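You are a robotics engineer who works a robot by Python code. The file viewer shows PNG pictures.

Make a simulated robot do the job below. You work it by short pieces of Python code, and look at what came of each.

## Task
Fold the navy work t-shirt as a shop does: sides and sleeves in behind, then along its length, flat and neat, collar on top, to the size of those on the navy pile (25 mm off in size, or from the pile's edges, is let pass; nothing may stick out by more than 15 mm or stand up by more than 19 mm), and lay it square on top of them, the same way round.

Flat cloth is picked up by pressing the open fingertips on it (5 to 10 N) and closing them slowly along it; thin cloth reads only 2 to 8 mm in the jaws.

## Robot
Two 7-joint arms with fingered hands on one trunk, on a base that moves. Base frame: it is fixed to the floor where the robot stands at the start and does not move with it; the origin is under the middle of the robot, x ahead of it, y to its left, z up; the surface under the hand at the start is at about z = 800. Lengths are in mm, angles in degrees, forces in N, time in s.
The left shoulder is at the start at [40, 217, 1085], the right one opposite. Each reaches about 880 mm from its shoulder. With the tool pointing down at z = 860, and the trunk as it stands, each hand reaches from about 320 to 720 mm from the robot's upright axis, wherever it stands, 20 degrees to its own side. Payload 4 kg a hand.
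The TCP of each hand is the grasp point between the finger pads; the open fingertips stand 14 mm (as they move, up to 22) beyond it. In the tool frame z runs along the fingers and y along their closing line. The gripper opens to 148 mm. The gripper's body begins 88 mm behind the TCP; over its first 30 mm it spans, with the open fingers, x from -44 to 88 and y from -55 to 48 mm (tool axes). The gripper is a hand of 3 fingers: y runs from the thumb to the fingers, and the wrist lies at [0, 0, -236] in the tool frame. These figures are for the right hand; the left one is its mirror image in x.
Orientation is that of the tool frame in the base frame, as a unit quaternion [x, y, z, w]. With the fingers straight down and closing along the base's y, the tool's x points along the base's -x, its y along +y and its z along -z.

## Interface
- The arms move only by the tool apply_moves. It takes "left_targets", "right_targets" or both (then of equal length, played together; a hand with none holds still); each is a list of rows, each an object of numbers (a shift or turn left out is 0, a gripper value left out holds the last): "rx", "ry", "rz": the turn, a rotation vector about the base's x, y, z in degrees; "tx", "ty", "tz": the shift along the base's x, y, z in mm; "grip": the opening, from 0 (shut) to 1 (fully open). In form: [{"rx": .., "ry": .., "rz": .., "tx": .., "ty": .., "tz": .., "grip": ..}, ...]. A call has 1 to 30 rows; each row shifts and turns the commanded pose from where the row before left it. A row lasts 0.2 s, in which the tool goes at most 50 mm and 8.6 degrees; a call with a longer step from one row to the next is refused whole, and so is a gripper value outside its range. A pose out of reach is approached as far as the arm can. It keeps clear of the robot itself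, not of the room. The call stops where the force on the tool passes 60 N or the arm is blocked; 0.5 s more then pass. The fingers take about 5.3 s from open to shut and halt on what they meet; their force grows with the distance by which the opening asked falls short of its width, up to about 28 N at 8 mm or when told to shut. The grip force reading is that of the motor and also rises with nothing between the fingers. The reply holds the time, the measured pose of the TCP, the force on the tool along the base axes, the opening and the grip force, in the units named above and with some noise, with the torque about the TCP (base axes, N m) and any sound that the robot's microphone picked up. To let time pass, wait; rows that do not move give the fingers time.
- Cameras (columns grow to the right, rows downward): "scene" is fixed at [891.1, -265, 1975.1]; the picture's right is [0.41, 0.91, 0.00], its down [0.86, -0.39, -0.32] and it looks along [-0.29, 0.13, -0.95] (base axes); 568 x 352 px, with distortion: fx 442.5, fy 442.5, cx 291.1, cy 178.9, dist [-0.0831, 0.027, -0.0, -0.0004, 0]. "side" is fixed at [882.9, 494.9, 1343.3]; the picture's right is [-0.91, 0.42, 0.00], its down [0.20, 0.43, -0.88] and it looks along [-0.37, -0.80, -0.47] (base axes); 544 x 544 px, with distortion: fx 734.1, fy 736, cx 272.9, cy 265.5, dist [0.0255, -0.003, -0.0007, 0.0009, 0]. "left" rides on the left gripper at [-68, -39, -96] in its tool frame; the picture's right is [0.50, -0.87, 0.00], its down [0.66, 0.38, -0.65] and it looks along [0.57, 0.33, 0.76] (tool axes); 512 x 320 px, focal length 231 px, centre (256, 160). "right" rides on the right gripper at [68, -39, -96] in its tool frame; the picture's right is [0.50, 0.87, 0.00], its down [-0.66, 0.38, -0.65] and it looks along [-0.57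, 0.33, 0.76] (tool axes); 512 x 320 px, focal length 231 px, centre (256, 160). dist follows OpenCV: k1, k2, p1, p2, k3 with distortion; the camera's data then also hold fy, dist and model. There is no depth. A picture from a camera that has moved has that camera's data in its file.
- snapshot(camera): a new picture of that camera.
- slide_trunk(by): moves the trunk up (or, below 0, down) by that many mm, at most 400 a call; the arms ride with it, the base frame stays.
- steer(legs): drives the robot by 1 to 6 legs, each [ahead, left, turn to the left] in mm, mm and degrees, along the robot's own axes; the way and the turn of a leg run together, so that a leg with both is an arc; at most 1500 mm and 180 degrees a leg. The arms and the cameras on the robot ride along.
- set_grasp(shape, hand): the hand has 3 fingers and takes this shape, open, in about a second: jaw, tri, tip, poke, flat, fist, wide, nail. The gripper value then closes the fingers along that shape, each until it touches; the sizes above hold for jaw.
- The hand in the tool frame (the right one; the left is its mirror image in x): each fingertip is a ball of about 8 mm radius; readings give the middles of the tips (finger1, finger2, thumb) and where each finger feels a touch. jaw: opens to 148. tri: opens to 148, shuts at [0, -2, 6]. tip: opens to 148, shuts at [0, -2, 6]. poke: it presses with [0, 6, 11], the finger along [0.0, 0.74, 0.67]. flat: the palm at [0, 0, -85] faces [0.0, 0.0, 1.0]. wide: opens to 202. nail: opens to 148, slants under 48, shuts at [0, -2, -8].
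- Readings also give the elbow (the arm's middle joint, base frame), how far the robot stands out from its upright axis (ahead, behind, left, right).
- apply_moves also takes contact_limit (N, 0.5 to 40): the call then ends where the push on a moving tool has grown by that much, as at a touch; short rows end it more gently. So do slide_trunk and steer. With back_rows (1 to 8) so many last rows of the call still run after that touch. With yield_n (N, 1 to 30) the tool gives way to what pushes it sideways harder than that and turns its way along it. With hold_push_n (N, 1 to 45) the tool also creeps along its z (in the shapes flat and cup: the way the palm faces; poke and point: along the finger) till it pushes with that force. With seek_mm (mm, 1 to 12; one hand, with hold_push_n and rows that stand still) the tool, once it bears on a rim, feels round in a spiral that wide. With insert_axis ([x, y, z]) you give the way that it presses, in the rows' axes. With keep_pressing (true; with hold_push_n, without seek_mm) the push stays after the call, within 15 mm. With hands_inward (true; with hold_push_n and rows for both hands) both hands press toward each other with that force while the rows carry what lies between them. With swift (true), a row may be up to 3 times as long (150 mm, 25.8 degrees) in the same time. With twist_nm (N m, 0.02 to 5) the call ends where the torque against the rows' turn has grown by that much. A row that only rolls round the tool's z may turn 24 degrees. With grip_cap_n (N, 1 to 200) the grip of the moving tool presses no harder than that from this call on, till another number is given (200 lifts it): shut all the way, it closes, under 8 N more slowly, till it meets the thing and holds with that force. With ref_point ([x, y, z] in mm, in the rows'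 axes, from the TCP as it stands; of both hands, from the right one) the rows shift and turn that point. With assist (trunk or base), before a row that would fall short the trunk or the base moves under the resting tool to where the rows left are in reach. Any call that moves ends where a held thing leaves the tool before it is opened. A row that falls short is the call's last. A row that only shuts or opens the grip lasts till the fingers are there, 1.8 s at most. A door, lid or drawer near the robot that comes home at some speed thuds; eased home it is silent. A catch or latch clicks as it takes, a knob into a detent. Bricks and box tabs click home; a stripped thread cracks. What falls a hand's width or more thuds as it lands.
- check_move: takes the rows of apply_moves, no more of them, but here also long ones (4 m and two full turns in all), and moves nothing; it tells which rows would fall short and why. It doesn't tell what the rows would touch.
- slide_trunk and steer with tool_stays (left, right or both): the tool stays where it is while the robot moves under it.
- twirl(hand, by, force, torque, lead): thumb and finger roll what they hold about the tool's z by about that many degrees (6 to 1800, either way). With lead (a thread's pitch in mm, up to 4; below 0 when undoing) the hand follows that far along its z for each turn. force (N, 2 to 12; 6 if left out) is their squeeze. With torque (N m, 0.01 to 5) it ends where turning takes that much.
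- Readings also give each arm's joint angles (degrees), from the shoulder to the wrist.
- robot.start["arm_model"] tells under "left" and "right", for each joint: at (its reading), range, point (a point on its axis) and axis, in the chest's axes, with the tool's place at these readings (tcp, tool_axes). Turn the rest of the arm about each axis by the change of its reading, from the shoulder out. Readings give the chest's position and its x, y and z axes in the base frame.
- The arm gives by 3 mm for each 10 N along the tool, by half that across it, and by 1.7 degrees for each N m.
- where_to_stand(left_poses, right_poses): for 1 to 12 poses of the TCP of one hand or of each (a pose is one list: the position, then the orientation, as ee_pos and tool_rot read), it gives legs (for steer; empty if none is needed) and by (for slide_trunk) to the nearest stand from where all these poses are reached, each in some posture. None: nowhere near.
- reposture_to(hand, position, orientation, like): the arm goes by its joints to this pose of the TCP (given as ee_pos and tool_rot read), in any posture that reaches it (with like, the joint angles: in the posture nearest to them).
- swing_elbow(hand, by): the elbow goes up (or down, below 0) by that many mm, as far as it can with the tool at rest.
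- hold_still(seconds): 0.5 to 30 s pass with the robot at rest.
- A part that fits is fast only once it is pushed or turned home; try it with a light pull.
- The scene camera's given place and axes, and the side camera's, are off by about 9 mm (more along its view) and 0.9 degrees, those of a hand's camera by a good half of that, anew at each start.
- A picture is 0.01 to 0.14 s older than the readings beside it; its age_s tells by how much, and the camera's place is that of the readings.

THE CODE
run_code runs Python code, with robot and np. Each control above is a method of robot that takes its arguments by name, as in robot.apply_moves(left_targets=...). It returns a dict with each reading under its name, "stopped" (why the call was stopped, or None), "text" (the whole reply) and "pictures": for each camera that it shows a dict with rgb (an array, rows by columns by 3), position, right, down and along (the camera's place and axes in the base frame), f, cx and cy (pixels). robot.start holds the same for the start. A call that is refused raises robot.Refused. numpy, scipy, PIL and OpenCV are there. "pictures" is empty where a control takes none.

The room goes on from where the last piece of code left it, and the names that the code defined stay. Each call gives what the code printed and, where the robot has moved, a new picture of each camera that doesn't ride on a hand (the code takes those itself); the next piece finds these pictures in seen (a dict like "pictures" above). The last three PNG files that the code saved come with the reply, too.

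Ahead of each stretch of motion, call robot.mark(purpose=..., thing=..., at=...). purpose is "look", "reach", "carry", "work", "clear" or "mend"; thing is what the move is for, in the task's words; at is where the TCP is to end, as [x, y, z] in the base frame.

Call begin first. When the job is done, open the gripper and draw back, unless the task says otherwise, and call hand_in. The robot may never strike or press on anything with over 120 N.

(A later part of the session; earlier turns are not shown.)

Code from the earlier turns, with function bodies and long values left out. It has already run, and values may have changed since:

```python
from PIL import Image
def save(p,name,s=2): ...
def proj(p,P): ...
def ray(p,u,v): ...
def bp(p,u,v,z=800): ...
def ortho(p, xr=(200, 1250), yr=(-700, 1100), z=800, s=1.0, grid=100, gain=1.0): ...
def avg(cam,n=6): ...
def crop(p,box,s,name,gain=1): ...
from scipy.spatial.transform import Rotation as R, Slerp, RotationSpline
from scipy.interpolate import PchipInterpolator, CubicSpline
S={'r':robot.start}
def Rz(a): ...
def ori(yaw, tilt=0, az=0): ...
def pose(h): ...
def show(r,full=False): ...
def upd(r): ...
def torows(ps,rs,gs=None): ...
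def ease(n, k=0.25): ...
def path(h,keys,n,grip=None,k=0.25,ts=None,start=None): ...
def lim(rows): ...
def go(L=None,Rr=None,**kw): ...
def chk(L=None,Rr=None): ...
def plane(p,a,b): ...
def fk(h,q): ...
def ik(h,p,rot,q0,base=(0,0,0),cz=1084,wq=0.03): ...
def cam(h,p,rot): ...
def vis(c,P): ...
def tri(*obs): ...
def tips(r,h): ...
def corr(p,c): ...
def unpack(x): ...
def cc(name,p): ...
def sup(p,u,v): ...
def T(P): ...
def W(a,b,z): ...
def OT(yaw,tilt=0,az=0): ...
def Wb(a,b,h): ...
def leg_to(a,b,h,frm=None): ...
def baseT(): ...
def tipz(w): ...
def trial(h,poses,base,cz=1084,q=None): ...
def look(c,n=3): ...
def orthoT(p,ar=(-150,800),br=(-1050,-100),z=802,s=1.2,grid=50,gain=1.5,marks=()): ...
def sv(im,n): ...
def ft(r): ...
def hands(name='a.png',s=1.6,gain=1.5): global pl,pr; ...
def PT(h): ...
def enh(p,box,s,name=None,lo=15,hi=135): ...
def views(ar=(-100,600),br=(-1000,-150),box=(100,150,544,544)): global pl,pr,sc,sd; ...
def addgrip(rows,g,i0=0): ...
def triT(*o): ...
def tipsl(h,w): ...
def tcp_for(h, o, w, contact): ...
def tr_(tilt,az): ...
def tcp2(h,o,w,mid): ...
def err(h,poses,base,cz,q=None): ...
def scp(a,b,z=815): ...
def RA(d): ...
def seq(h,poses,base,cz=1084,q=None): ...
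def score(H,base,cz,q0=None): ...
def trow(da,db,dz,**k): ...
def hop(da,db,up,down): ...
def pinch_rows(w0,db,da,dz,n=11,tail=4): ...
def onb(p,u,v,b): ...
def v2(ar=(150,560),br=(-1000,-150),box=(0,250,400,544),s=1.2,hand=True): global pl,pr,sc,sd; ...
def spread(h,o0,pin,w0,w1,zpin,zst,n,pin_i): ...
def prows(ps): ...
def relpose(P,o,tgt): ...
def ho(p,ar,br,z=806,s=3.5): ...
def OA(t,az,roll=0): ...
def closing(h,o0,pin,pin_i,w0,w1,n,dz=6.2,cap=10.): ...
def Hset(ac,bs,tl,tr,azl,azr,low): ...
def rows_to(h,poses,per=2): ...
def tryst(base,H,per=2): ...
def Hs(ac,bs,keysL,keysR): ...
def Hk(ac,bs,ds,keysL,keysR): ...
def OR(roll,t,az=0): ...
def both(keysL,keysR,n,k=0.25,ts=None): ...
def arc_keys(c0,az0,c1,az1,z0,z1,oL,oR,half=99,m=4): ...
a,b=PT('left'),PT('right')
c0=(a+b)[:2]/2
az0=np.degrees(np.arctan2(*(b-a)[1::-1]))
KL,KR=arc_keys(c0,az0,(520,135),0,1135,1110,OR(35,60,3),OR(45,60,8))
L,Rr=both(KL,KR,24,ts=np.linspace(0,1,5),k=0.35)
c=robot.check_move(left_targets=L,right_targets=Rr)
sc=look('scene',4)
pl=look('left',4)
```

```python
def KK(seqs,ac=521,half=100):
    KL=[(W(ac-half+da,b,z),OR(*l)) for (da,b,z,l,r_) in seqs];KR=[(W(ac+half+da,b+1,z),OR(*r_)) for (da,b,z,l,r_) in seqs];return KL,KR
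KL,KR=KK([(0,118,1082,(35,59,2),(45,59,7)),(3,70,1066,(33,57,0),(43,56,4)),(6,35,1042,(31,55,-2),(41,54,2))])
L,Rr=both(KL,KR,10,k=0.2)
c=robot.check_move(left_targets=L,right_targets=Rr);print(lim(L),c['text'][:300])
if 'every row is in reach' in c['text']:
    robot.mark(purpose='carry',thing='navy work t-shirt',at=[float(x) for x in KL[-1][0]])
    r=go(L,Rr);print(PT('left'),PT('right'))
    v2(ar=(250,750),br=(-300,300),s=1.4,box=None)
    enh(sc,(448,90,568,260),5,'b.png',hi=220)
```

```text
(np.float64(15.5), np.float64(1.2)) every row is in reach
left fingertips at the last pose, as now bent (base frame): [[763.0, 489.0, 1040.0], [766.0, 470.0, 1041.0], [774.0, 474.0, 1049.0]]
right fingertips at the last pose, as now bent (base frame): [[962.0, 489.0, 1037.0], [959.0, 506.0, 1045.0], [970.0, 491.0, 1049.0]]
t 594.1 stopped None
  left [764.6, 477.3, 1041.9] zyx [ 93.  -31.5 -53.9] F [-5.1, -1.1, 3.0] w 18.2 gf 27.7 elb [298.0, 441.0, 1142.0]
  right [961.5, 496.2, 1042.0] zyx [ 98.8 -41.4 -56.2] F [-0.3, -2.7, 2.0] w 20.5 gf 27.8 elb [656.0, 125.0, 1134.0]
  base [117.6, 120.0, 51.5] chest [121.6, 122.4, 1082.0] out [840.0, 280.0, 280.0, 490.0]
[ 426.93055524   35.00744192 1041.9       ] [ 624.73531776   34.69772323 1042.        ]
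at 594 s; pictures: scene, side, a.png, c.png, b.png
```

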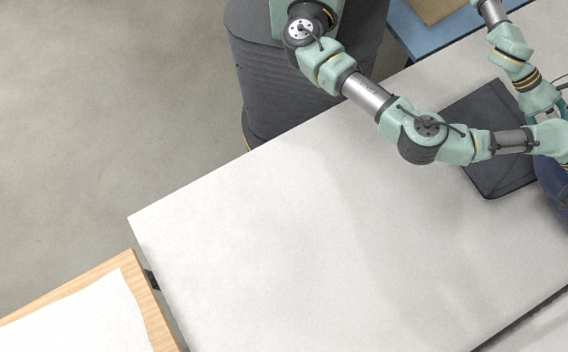

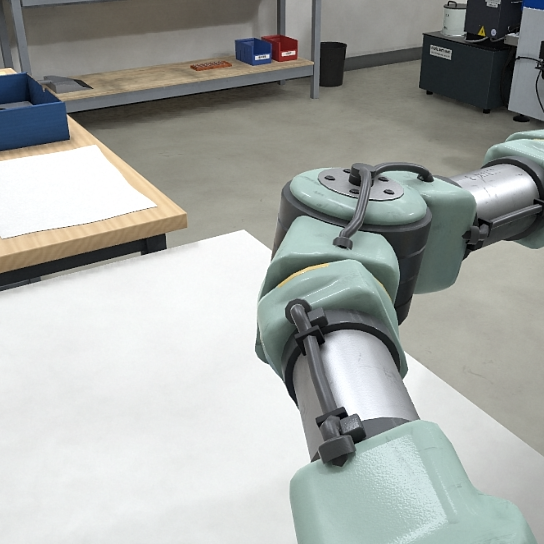

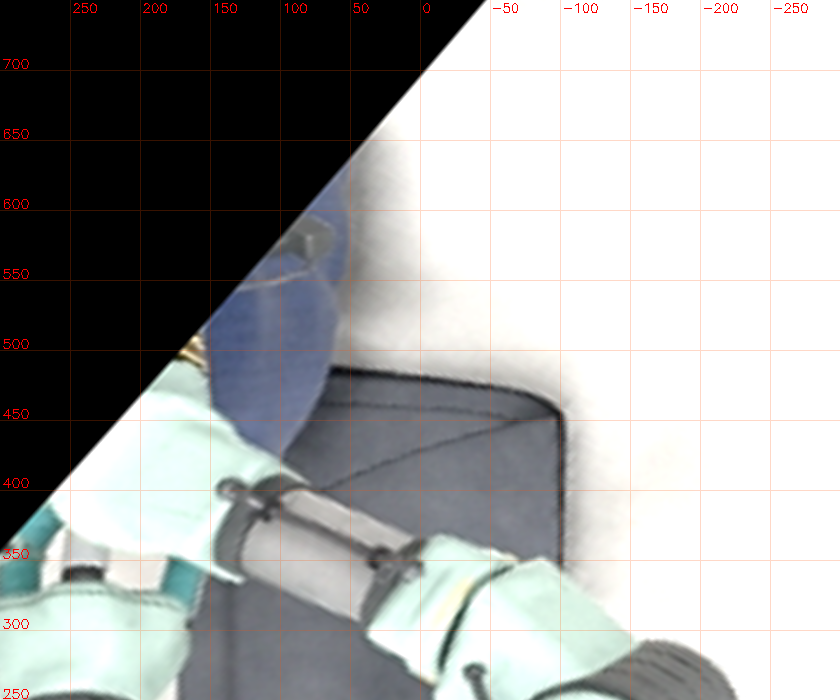

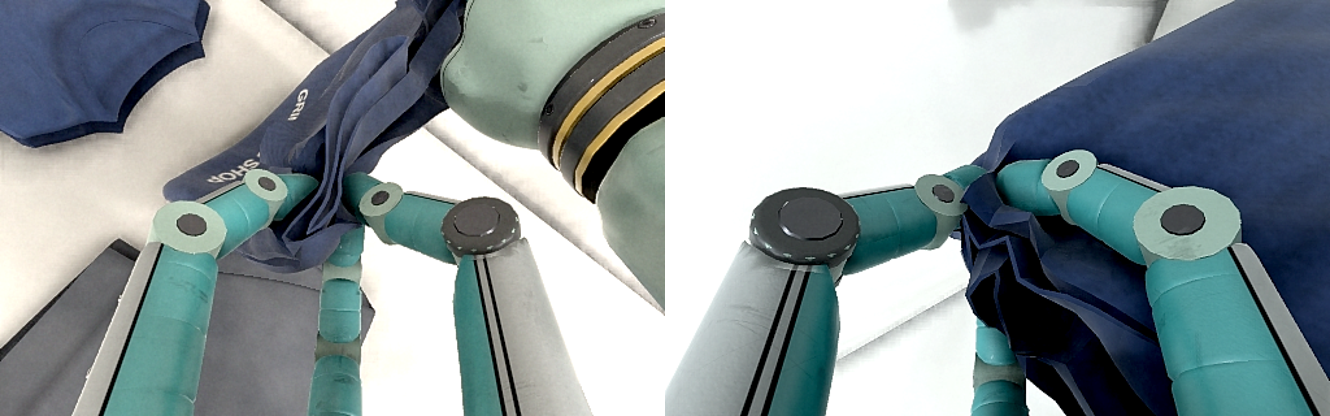

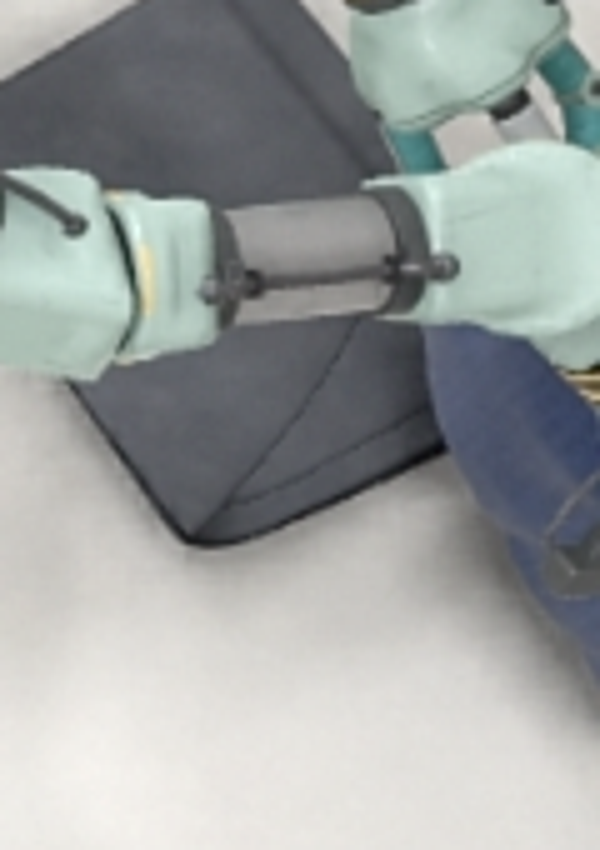

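```python
pl=look('left',4)
sv(ho(pl,(330,760),(-60,380),z=810,s=2.0),'a.png')
enh(pl,(90,0,400,240),3.2,'b.png',hi=200)
for uv in [(127,146),(160,125),(200,80),(235,50)]: print(uv,T(bp(pl,*uv,810)).round(0))
```

```text
(127, 146) [442. 168. 810.]
(160, 125) [494. 154. 810.]
(200, 80) [600. 155. 810.]
(235, 50) [700. 145. 810.]
at 594 s; pictures: a.png, b.png
```

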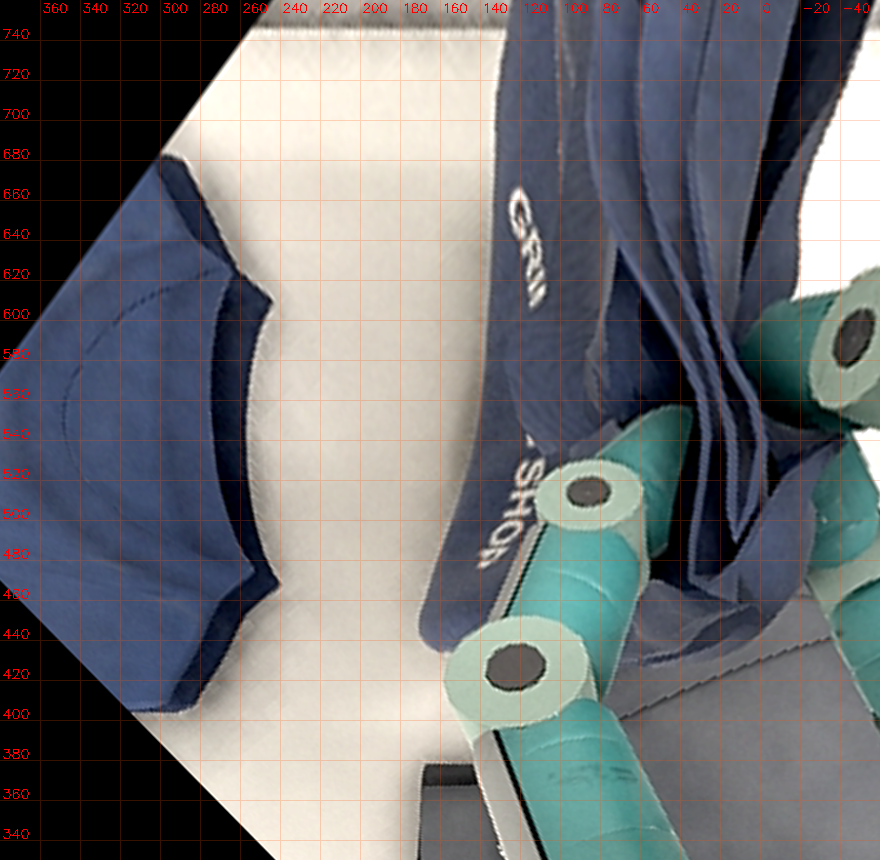

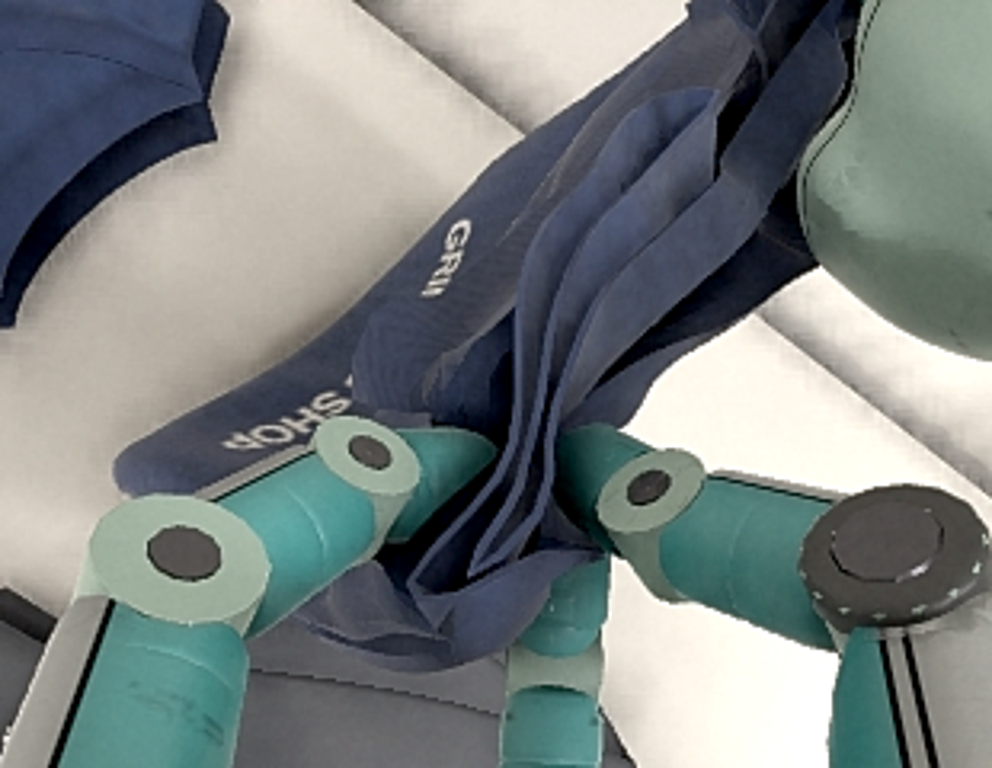

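```python
for bb,zz,kl in [(-45,972,(22,54,-12)),(-60,958,(18,52,-16))]:
    KL,KR=KK([(10,bb,zz,kl,(38,54,0))])
    L,Rr=both(KL,KR,9,k=0.3)
    c=robot.check_move(left_targets=L,right_targets=Rr);print(lim(L),c['text'][:200])
for base in [(-254,-275,33),(-254,-290,34),(-254,-265,31)]:
  for ac,tl,tr in [(535,44,47),(542,46,50)]:
    H={'left':[((431,-45,972),OR(22,54,-12)),((ac-101,-110,902),OR(20,48,-9)),((ac-99,-165,832),OR(18,tl,-8))],
       'right':[((631,-44,972),OR(38,54,0)),((ac+97,-109,902),OR(33,52,0)),((ac+99,-165,832),OR(28,tr,0))]}
    print(base,ac,tryst(base,H)[:160].replace('\n',' | '))
```

```text
(np.float64(15.0), np.float64(1.9)) left hand would fall short: row 5, 6, 7, 8 (row 5: joint 2 at its end (1 is at the shoulder); short by 8.0 mm and 1.0 degrees; no clear posture reaches the last pose from here; it does with the base 1
(np.float64(17.9), np.float64(2.7)) left hand would fall short: row 4, 5, 6, 7, 8 (row 4: joint 2 at its end (1 is at the shoulder); short by 3.0 mm and 0.0 degrees; no clear posture reaches the last pose from here; it does with the bas
(-254, -275, 33) 535 left hand would fall short: row 6 (row 6: joint 2 at its end (1 is at the shoulder); short by 28.0 mm and 1.0 degrees; no clear posture reaches the last pose fr
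(-254, -275, 33) 542 left hand would fall short: row 6 (row 6: joint 2 at its end (1 is at the shoulder); short by 34.0 mm and 1.0 degrees; no clear posture reaches the last pose fr
(-254, -290, 34) 535 left hand would fall short: row 6 (row 6: joint 2 at its end (1 is at the shoulder); short by 25.0 mm and 1.0 degrees; no clear posture reaches the last pose fr
(-254, -290, 34) 542 left hand would fall short: row 6 (row 6: joint 2 at its end (1 is at the shoulder); short by 31.0 mm and 1.0 degrees; no clear posture reaches the last pose fr
(-254, -265, 31) 535 left hand would fall short: row 6 (row 6: joint 2 at its end (1 is at the shoulder); short by 14.0 mm and 1.0 degrees; no clear posture reaches the last pose fr
(-254, -265, 31) 542 left hand would fall short: row 6 (row 6: joint 2 at its end (1 is at the shoulder); short by 17.0 mm and 1.0 degrees; no clear posture reaches the last pose fr
at 594 s; pictures: scene, side
```

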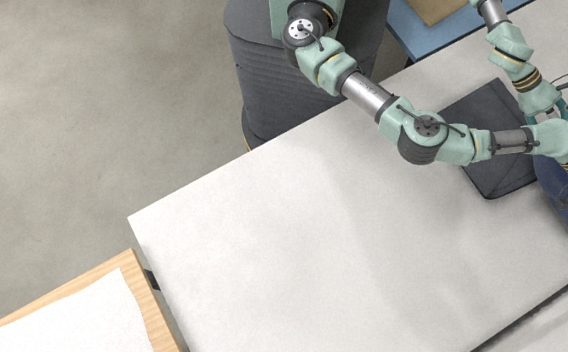

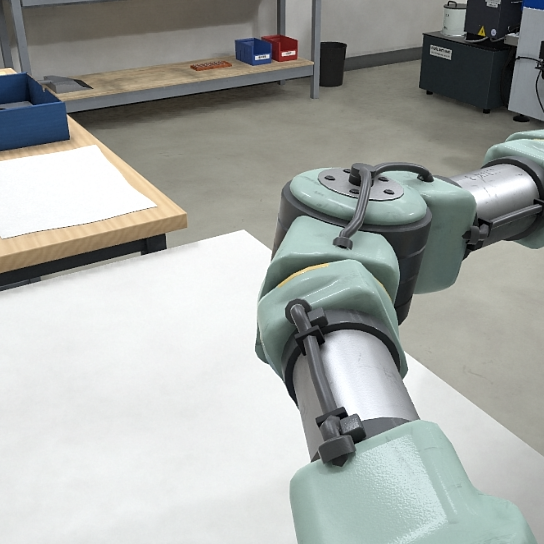

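```python
_,lo=pose('left');_,ro=pose('right');pL0=PT('left');pR0=PT('right')
def tryst2(base,H,per=2):
    A={h+'_targets':rows_to(h,[relpose(p,o,base) for p,o in H[h]],per) for h in H}
    t=robot.check_move(**A)['text'];return ' | '.join(l[:170] for l in t.split('\n') if 'fingertips' not in l)
for base in [(-252,-250,35),(-252,-252,33),(-252,-250,31)]:
  for ac,kl in [(535,(8,44,-10)),(535,(16,45,-20))]:
    H={'left':[(pL0,lo),((431,-45,972),OR(22,52,-8)),((ac-101,-110,902),OR(14,48,-10)),((ac-99,-165,832),OR(*kl))],
       'right':[(pR0,ro),((631,-44,972),OR(38,54,0)),((ac+97,-109,902),OR(33,51,0)),((ac+99,-165,832),OR(28,46,0))]}
    print(base,ac,kl,tryst2(base,H))
```

```text
(-252, -250, 35) 535 (8, 44, -10) left hand would fall short: row 7, 8 (row 7: joint 2 at its end (1 is at the shoulder); short by 4.0 mm and 0.0 degrees; no clear posture reaches the last pose from here;
(-252, -250, 35) 535 (16, 45, -20) left hand would fall short: row 7, 8 (row 7: joint 2 at its end (1 is at the shoulder); short by 5.0 mm and 1.0 degrees; no clear posture reaches the last pose from here;
(-252, -252, 33) 535 (8, 44, -10) left hand would fall short: row 8 (row 8: joint 2 at its end (1 is at the shoulder); short by 16.0 mm and 1.0 degrees; no clear posture reaches the last pose from here; i
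(-252, -252, 33) 535 (16, 45, -20) left hand would fall short: row 8 (row 8: joint 2 at its end (1 is at the shoulder); short by 18.0 mm and 2.0 degrees; no clear posture reaches the last pose from here; i
(-252, -250, 31) 535 (8, 44, -10) every row is in reach
(-252, -250, 31) 535 (16, 45, -20) every row is in reach
at 594 s; pictures: scene, side
```

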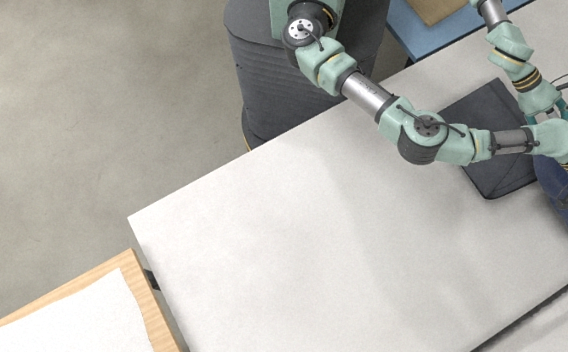

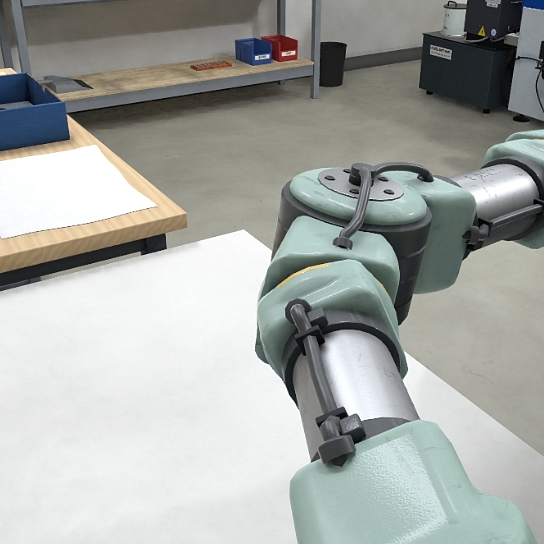

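```python
KL,KR=KK([(8,5,1016,(27,54,-6),(40,55,2))])
L,Rr=both(KL,KR,5,k=0.3)
c=robot.check_move(left_targets=L,right_targets=Rr);print(lim(L),c['text'][:100])
if 'every row is in reach' in c['text']:
    robot.mark(purpose='carry',thing='navy work t-shirt',at=[float(x) for x in KL[-1][0]])
    r=go(L,Rr)
    lg=leg_to(-253,-255,30);print(lg)
    r=upd(robot.steer(legs=[lg],tool_stays='both'));show(r);print(baseT(),PT('left'),PT('right'))
    v2(ar=(250,750),br=(-300,300),s=1.4,box=None)
```

```text
(np.float64(10.0), np.float64(1.5)) left hand would fall short: row 5 (row 5: joint 2 at its end (1 is at the shoulder); short by 4.0 mm
at 594 s; pictures: scene, side
```

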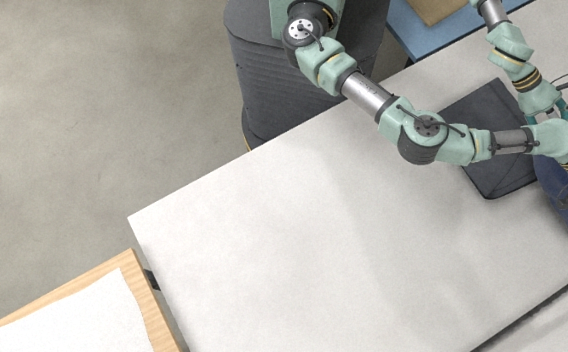

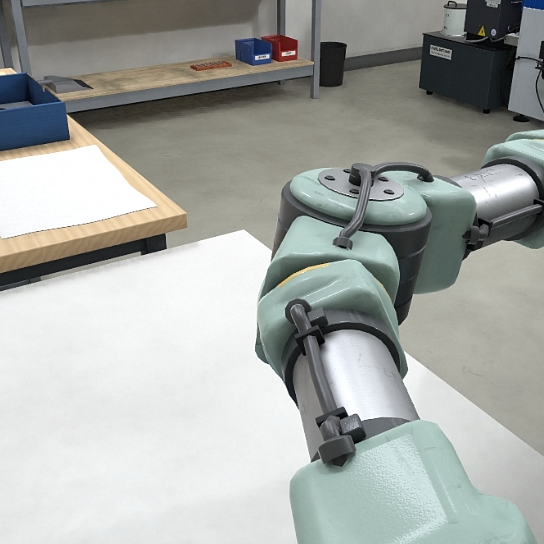

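```python
robot.mark(purpose='carry',thing='navy work t-shirt',at=[float(x) for x in pose('left')[0]])
lg=leg_to(-252,-250,30.5);print(lg)
r=upd(robot.steer(legs=[lg],tool_stays='both'));show(r);print(baseT(),PT('left'),PT('right'));print(r['left_joint angles'],r['right_joint angles'])
v2(ar=(250,750),br=(-300,300),s=1.4,box=None)
```

```text
[4.59445332188462, 6.309004162192825, -15.427389055708488]
t 596.9 stopped None
  left [763.2, 476.5, 1041.8] zyx [ 92.9 -31.4 -53.8] F [-3.7, -0.3, 3.5] w 18.2 gf 28.2 elb [316.0, 506.0, 1161.0]
  right [963.7, 497.8, 1042.3] zyx [ 98.2 -41.3 -55.8] F [-2.1, -3.3, 2.4] w 20.5 gf 28.1 elb [591.0, 173.0, 1121.0]
  base [115.6, 125.4, 38.5] chest [120.3, 128.8, 1082.0] out [910.0, 280.0, 280.0, 330.0]
[-253.2 -252.2   32.9] [ 425.45948602   34.34717277 1041.8       ] [ 627.08029184   36.07652582 1042.3       ]
[103.0, -2.5, -95.9, 67.2, -149.6, 69.4, 14.6] [96.1, 11.7, -91.9, 27.2, -132.4, 42.4, 74.4]
at 597 s; pictures: scene, side, a.png, c.png
```

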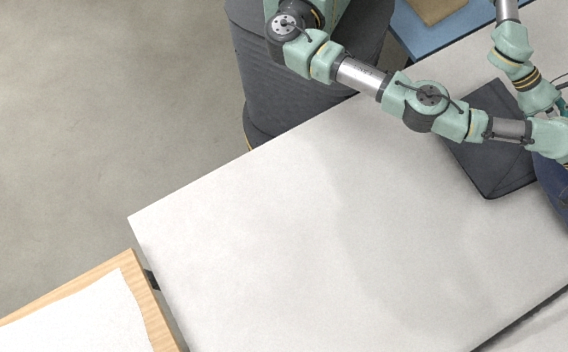

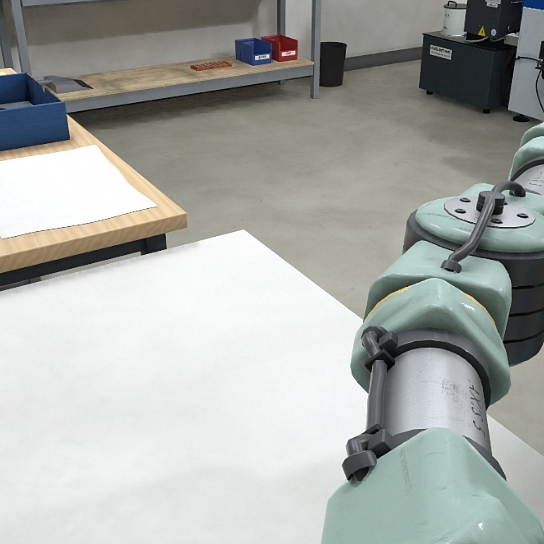

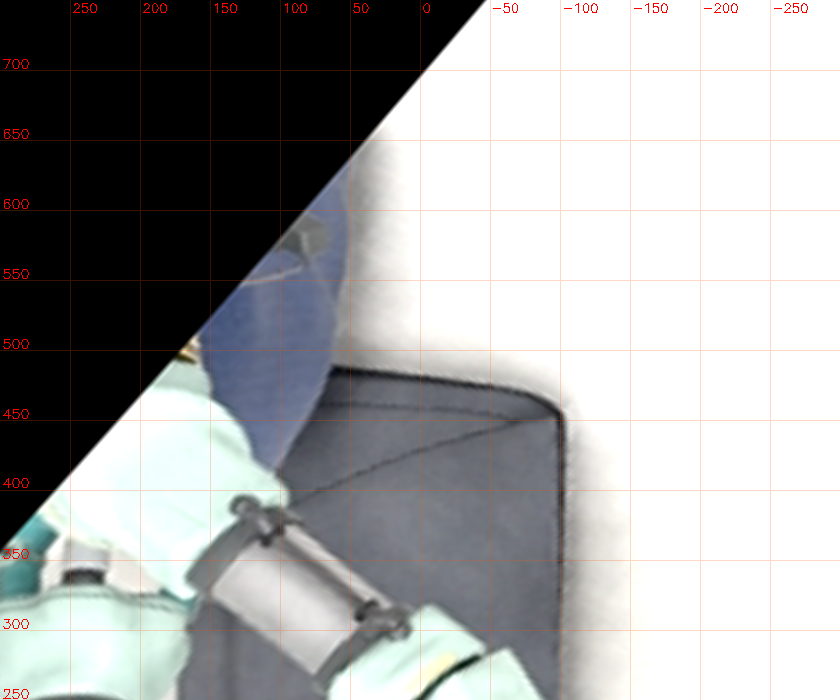

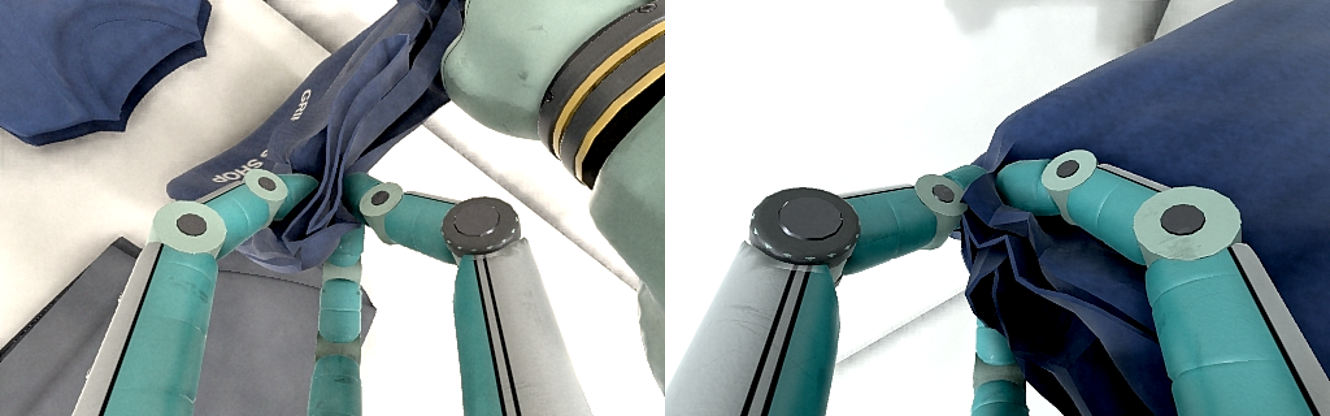

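```python
def KK2(seqs,half=99.5):
    KL=[(W(ac-half,b,z),OR(*l)) for (ac,b,z,l,r_) in seqs];KR=[(W(ac+half,b,z),OR(*r_)) for (ac,b,z,l,r_) in seqs];return KL,KR
for end,kl in [((537,-160,845),(10,45,-16)),((537,-160,845),(4,44,-12)),((537,-150,850),(8,45,-12))]:
    KL,KR=KK2([(531,-45,972,(22,52,-8),(38,54,0)),(535,-110,903,(14,48,-11),(33,51,0)),end+(kl,(28,47,0))])
    L,Rr=both(KL,KR,22,k=0.25)
    c=robot.check_move(left_targets=L,right_targets=Rr);print(end,kl,lim(L),c['text'][:200])
    if 'every row is in reach' in c['text']: break
if 'every row is in reach' in c['text']:
    robot.mark(purpose='carry',thing='navy work t-shirt',at=[float(x) for x in KL[-1][0]])
    r=go(L,Rr);print(PT('left'),PT('right'))
    v2(ar=(300,760),br=(-350,250),s=1.5,box=None)
```

```text
(537, -160, 845) (10, 45, -16) (np.float64(15.4), np.float64(1.6)) every row is in reach
left fingertips at the last pose, as now bent (base frame): [[794.0, 295.0, 839.0], [795.0, 277.0, 846.0], [805.0, 282.0, 850.0]]
right fingertips at the last pose, as now bent (
t 602.7 stopped None
  left [792.9, 285.8, 846.0] zyx [ 79.7  -9.6 -42.3] F [-3.7, 2.0, 3.9] w 17.8 gf 27.9 elb [368.0, 390.0, 1041.0]
  right [989.5, 301.4, 844.6] zyx [ 95.5 -28.  -47. ] F [-1.7, -3.2, 3.5] w 20.5 gf 27.9 elb [646.0, -2.0, 1053.0]
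  base [115.7, 125.4, 38.5] chest [120.6, 127.2, 1082.0] out [810.0, 280.0, 290.0, 500.0]
[ 436.50079009 -158.33564848  846.        ] [ 633.68651686 -161.90063901  844.6       ]
at 603 s; pictures: scene, side, a.png, c.png
```

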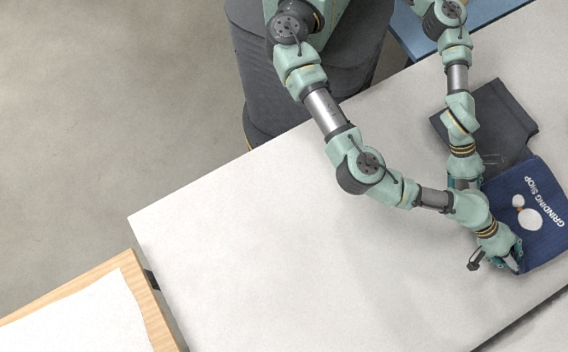

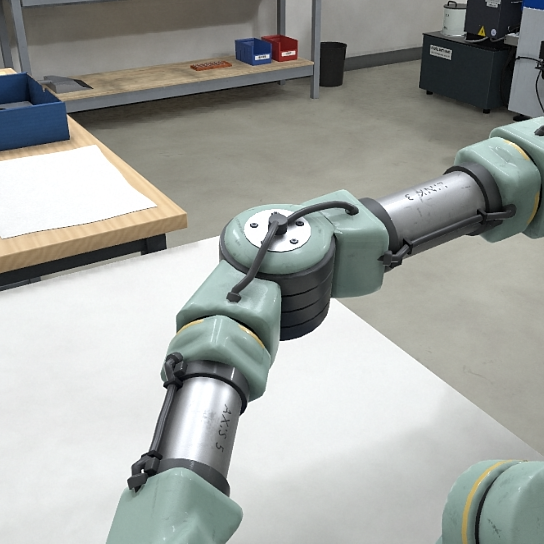

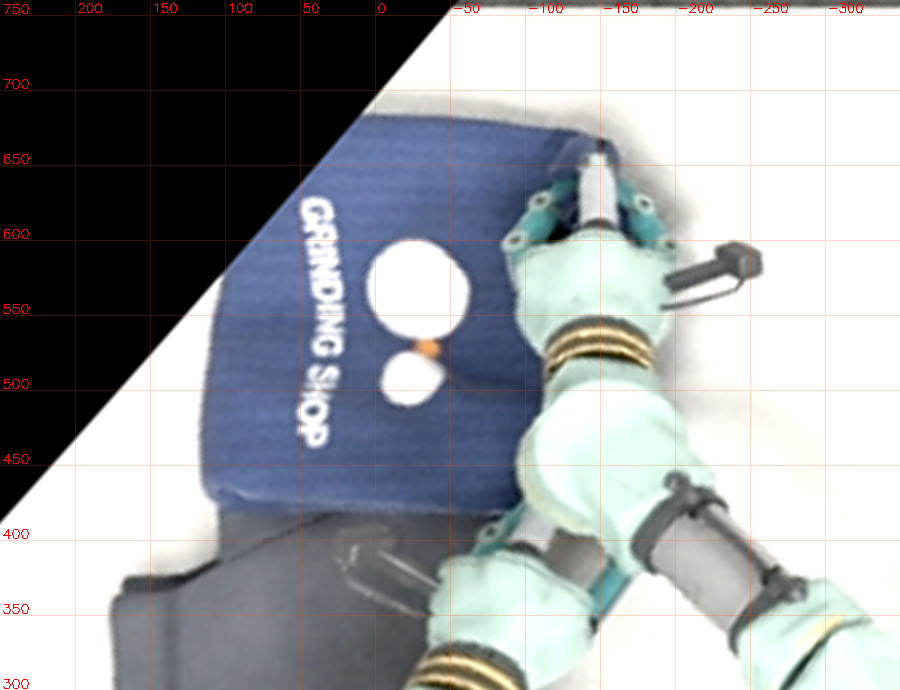

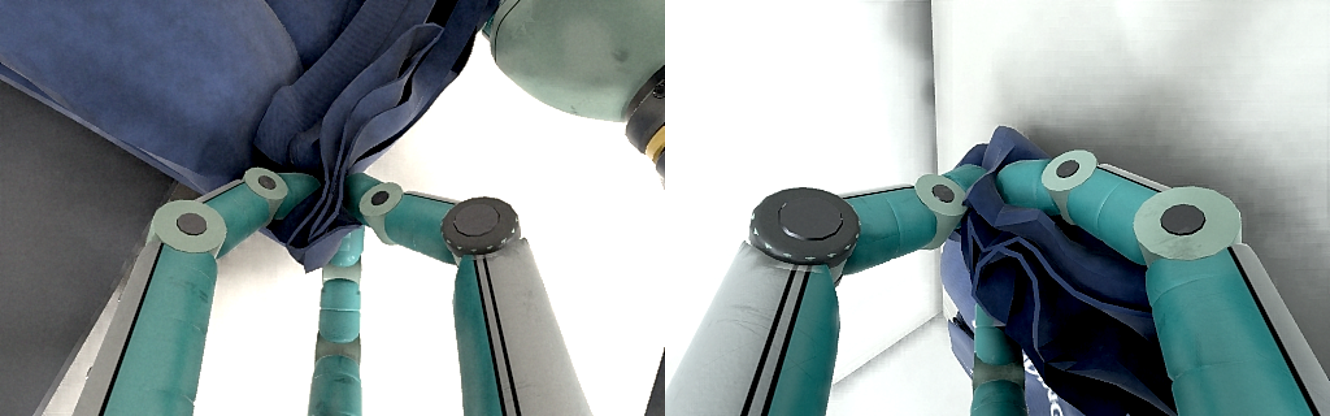

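```python
def openrows(h,goal,rot,w0,w1,n):
    rows=path(h,[(goal,rot)],n,k=0.15)
    for i,r_ in enumerate(rows): r_['grip']=(w0+(w1-w0)*min(1,(i+1)/n))/148
    return rows
gL=W(436,-186,836);gR=W(634,-188,834)
for rl in [(0,44,-16),(-4,44,-16)]:
    L=openrows('left',gL,OR(*rl),14,70,11);Rr=openrows('right',gR,OR(14,46,0),14,70,11)
    c=robot.check_move(left_targets=L,right_targets=Rr);print(c['text'][:160])
    if 'every row is in reach' in c['text']: break
for h,g,o in [('left',gL,OR(*rl)),('right',gR,OR(14,46,0))]:
    print(h,[T(p).round(0) for p in tips(S['r'],h)],[T(g+o.apply(t)).round(0) for t in tipsl(h,70)])
if 'every row is in reach' in c['text']:
    robot.mark(purpose='clear',thing='navy work t-shirt',at=[float(x) for x in gL])
    r=go(L,Rr);print(PT('left'),PT('right'))
    v2(ar=(300,760),br=(-350,250),s=1.5,box=None)
```

```text
left hand would fall short: row 7 (row 7: joint 2 at its end (1 is at the shoulder); short by 4.0 mm and 1.0 degrees; the last pose is in reach with the trunk m
every row is in reach
left fingertips at the last pose, as now bent (base frame): [[795.0, 268.0, 829.0], [796.0, 251.0, 839.0], [806.0, 257.0, 842.0]]
right fi
left [array([ 437., -147.,  842.]), array([ 437., -166.,  848.]), array([ 447., -163.,  852.])] [array([ 435., -149.,  814.]), array([ 415., -220.,  819.]), array([ 470., -194.,  862.])]
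right [array([ 634., -170.,  841.]), array([ 632., -151.,  845.]), array([ 642., -164.,  851.])] [array([ 623., -219.,  806.]), array([ 623., -147.,  824.]), array([ 668., -194.,  860.])]
t 605.6 stopped None
  left [794.7, 259.2, 838.6] zyx [ 79.5   3.3 -45.4] F [-5.0, 3.3, 9.1] w 69.6 gf 0.1 elb [364.0, 391.0, 1019.0]
  right [991.7, 275.7, 835.5] zyx [ 95.7 -13.9 -46.1] F [-1.0, -1.8, 7.6] w 69.0 gf 0.0 elb [646.0, 13.0, 1067.0]
  base [115.7, 125.4, 38.5] chest [119.3, 127.3, 1082.0] out [820.0, 280.0, 290.0, 510.0]
[ 435.70923322 -184.98472797  838.6       ] [ 633.380466   -187.69281481  835.5       ]
at 606 s; pictures: scene, side, a.png, c.png
```

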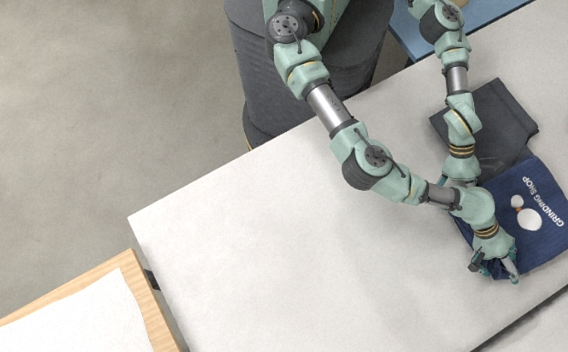

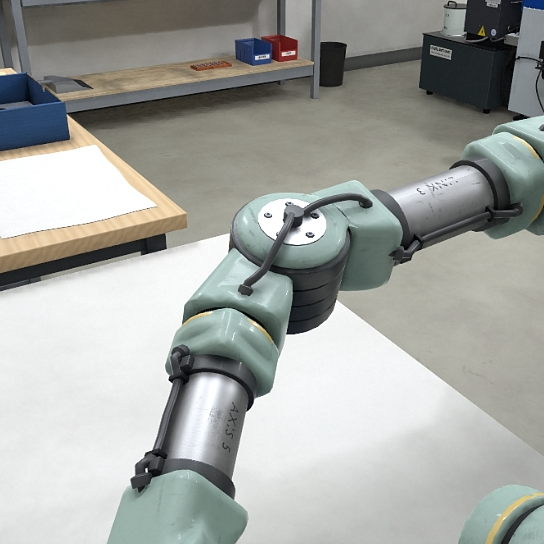

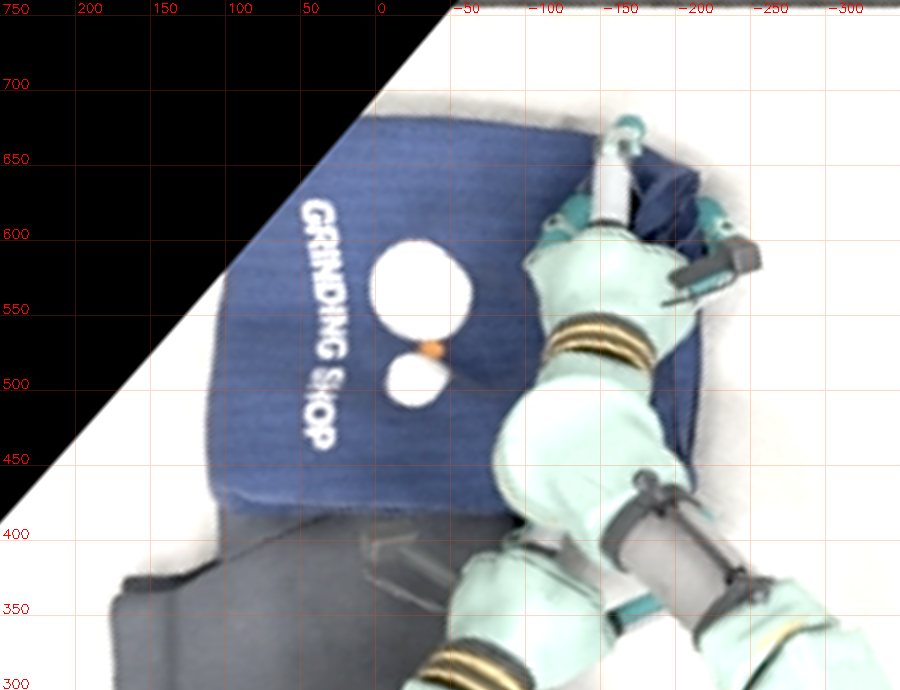

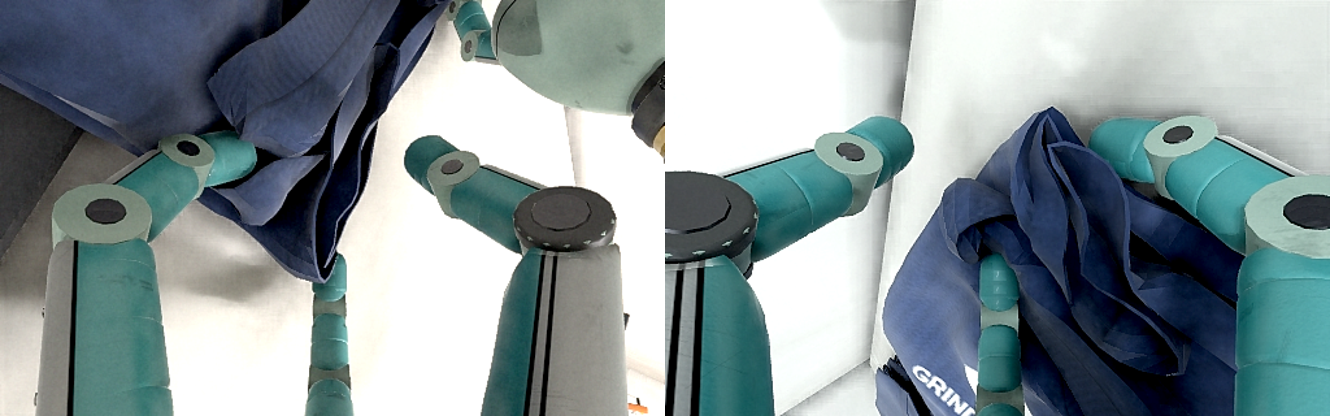

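```python
pl=look('left',4);pr=look('right',4)
enh(pl,(80,0,420,260),3.2,'a.png',hi=150)
enh(pr,(150,50,512,320),3.0,'b.png',lo=20,hi=170)
sv(ho(pl,(380,700),(-280,-40),z=818,s=2.8),'c.png')
for h in ['left','right']: print(h,[T(p).round(0) for p in tips(S['r'],h)], T(np.array(look(h,1)['position'])).round(0))
```

```text
left [array([ 437., -144.,  818.]), array([ 415., -219.,  821.]), array([ 469., -193.,  864.])] [ 420. -101.  929.]
right [array([ 623., -219.,  809.]), array([ 623., -147.,  826.]), array([ 668., -195.,  862.])] [ 599. -266.  901.]
at 606 s; pictures: a.png, b.png, c.png
```

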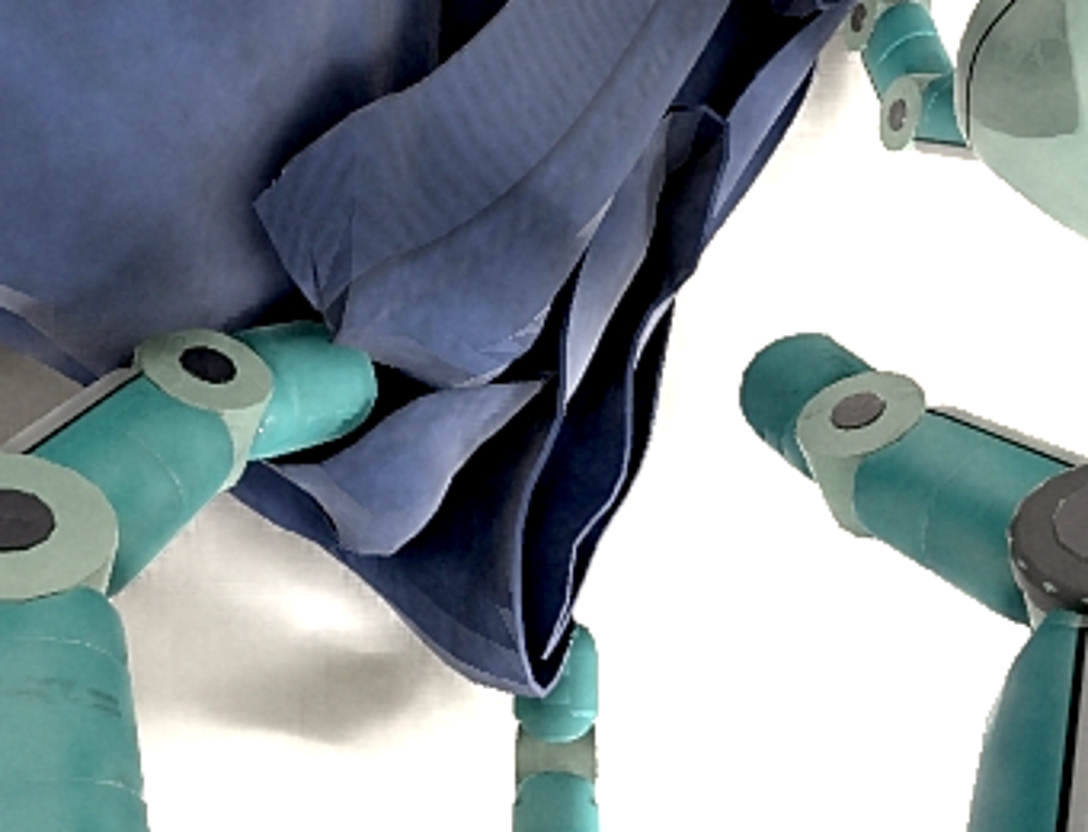

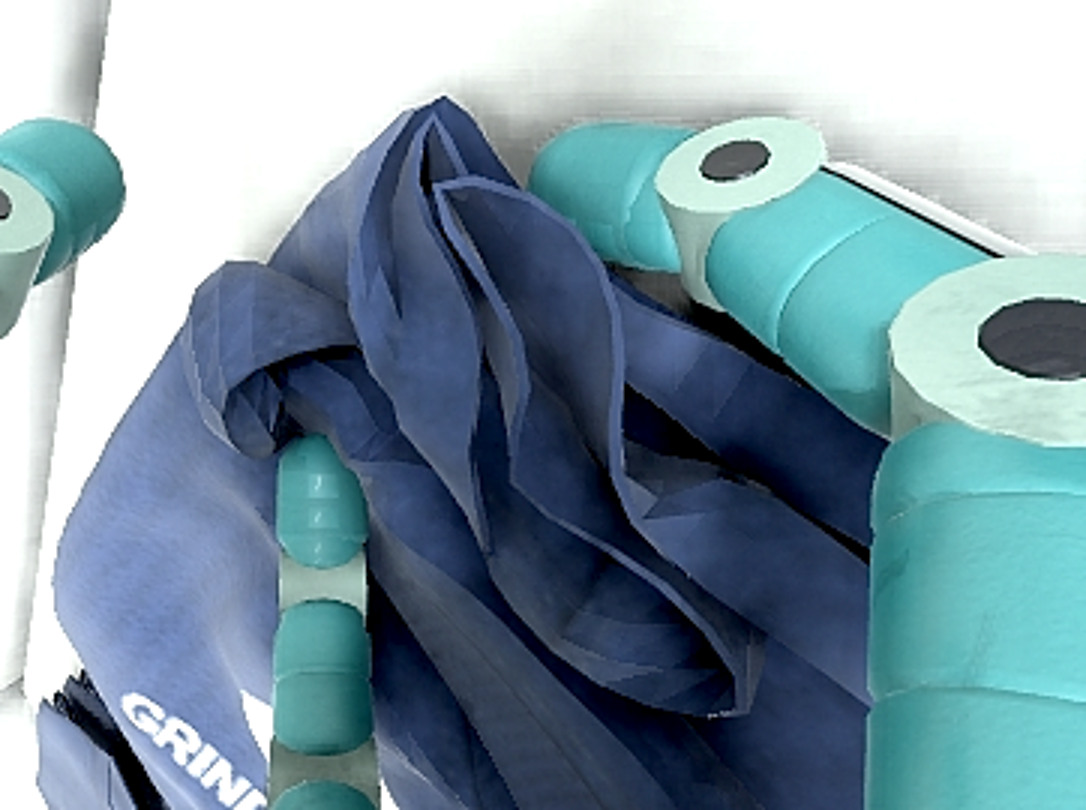

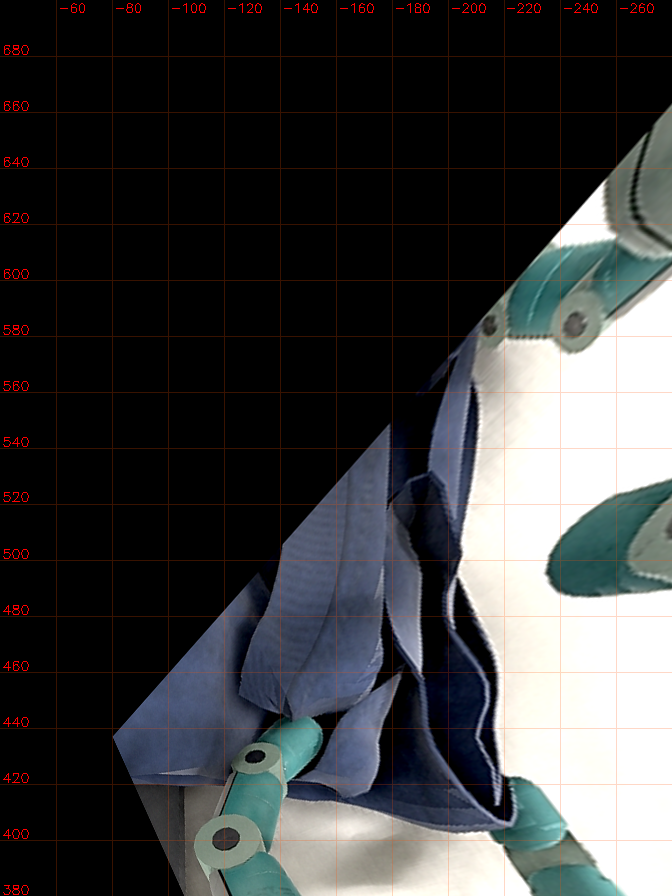

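```python
print(S['r'].get('time_s'))
def tippath(h,idx,keys,n,w=None,k=0.2):
    """move so that fingertip idx (ball centre) runs through keys [((a,b,z),rot)]"""
    p0,o0=pose(h);t=np.array(S['r'][h+'_fingertips'])[idx] if w is None else tipsl(h,w)[idx]
    P=[p0+o0.apply(t)]+[W(*p) for p,_ in keys];Q=[o0]+[o for _,o in keys]
    P=np.array(P);d=np.linalg.norm(np.diff(P,axis=0),axis=1);ts=np.r_[0,np.cumsum(d)]/d.sum()
    s=np.clip(ease(n,k),0,1);ps=PchipInterpolator(ts,P)(s);rs=Slerp(ts,R.concatenate(Q))(s)
    return torows(np.array([ps[i]-rs[i].apply(t) for i in range(n+1)]),[rs[i] for i in range(n+1)]),(ps[-1]-rs[-1].apply(t),rs[-1])
# left is pressed ~1.3 mm (commanded lower than measured), right ~1 mm
for kl in [(-16,41,-22),(-20,40,-26),(-24,40,-30)]:
    L,eL=tippath('left',0,[((437,-156,821.5),OR(-7,43,-17)),((434,-195,821),OR((kl[0]-6)/2-1,42,(kl[2]-16)/2)),((431,-238,820),OR(*kl))],16)
    Rr,eR=tippath('right',1,[((625,-160,823),OR(8,46,0)),((634,-198,821.5),OR(0,45,0)),((642,-240,820),OR(-6,45,0))],16)
    c=robot.check_move(left_targets=L,right_targets=Rr);print(kl,lim(L),lim(Rr),c['text'][:220])
    if 'every row is in reach' in c['text']: break
for h,e in [('left',eL),('right',eR)]: print(h,[T(e[0]+e[1].apply(t)).round(0) for t in np.array(S['r'][h+'_fingertips'])])
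```

```text
605.6
(-16, 41, -22) (np.float64(6.6), np.float64(1.8)) (np.float64(6.6), np.float64(2.9)) left hand would fall short: row 4, 6, 8, 10, 12 (row 4: joint 2 at its end (1 is at the shoulder); short by 6.0 mm and 1.0 degrees; no clear posture reaches the last pose from here; it does with the base 100.0 mm ahead a
(-20, 40, -26) (np.float64(6.5), np.float64(1.8)) (np.float64(6.6), np.float64(2.9)) left hand would fall short: row 5, 8, 10, 12, 14 (row 5: joint 2 at its end (1 is at the shoulder); short by 9.0 mm and 2.0 degrees; no clear posture reaches the last pose from here; it does with the base 100.0 mm ahead 
(-24, 40, -30) (np.float64(6.4), np.float64(1.9)) (np.float64(6.6), np.float64(2.9)) left hand would fall short: row 10, 12, 14 (row 10: joint 2 at its end (1 is at the shoulder); short by 7.0 mm and 2.0 degrees; no clear posture reaches the last pose from here; it does with the base 100.0 mm ahead and 0
left [array([ 431., -238.,  820.]), array([ 391., -300.,  846.]), array([ 453., -276.,  881.])]
right [array([ 642., -313.,  829.]), array([ 642., -240.,  820.]), array([ 688., -273.,  870.])]
at 606 s; pictures: scene, side
```

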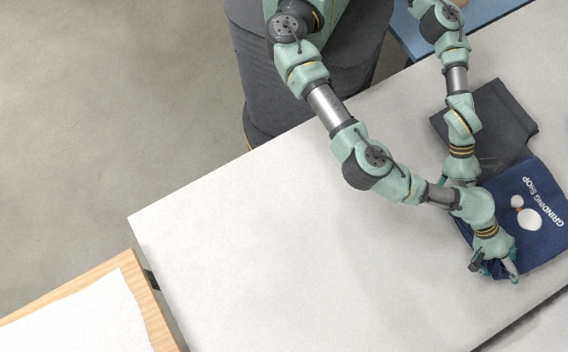

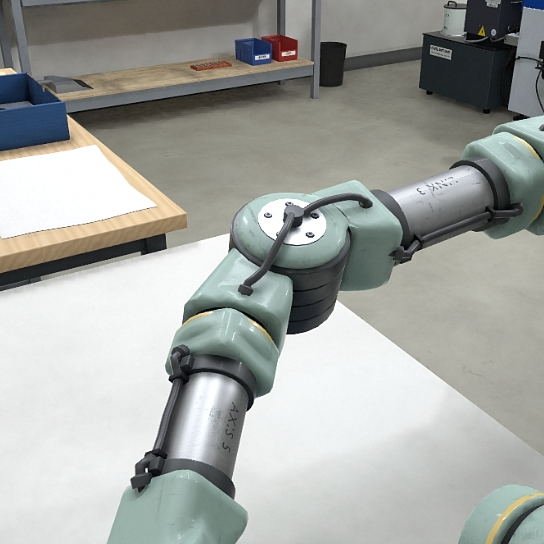

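```python
robot.mark(purpose='work',thing='navy work t-shirt',at=[float(x) for x in pose('left')[0]])
lg=leg_to(-254,-254,22.5);print(lg)
r=upd(robot.steer(legs=[lg],tool_stays='both'));show(r);print(baseT(),PT('left'),PT('right'));print(r['left_joint angles'],r['right_joint angles'])
for h in ['left','right']: print(h,[T(p).round(0) for p in tips(S['r'],h)])
v2(ar=(300,760),br=(-350,250),s=1.5,box=None)
```

```text
[-1.6507882215240228, -1.1500586206378376, -10.427389055708488]
t 609.0 stopped None
  left [794.7, 257.0, 839.0] zyx [ 79.2   3.6 -45.3] F [-3.5, 0.7, 9.2] w 67.3 gf 0.0 elb [389.0, 443.0, 1013.0]
  right [994.3, 274.3, 836.9] zyx [ 95.6 -13.6 -46.3] F [-0.9, -5.1, 9.7] w 69.3 gf 0.1 elb [601.0, 58.0, 1045.0]
  base [115.3, 125.7, 28.3] chest [118.5, 125.2, 1082.5] out [890.0, 280.0, 280.0, 380.0]
[-253.4 -251.9   22.7] [ 435.49559751 -187.17433062  839.        ] [ 635.83222823 -189.33867689  836.9       ]
[78.2, -5.7, -84.0, 60.6, -140.8, 57.5, 20.8] [84.8, 16.0, -100.7, 29.9, -122.6, 44.0, 47.2]
left [array([ 435., -152.,  818.]), array([ 414., -221.,  821.]), array([ 469., -195.,  865.])]
right [array([ 626., -221.,  809.]), array([ 625., -149.,  827.]), array([ 670., -197.,  864.])]
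at 609 s; pictures: scene, side, a.png, c.png
```

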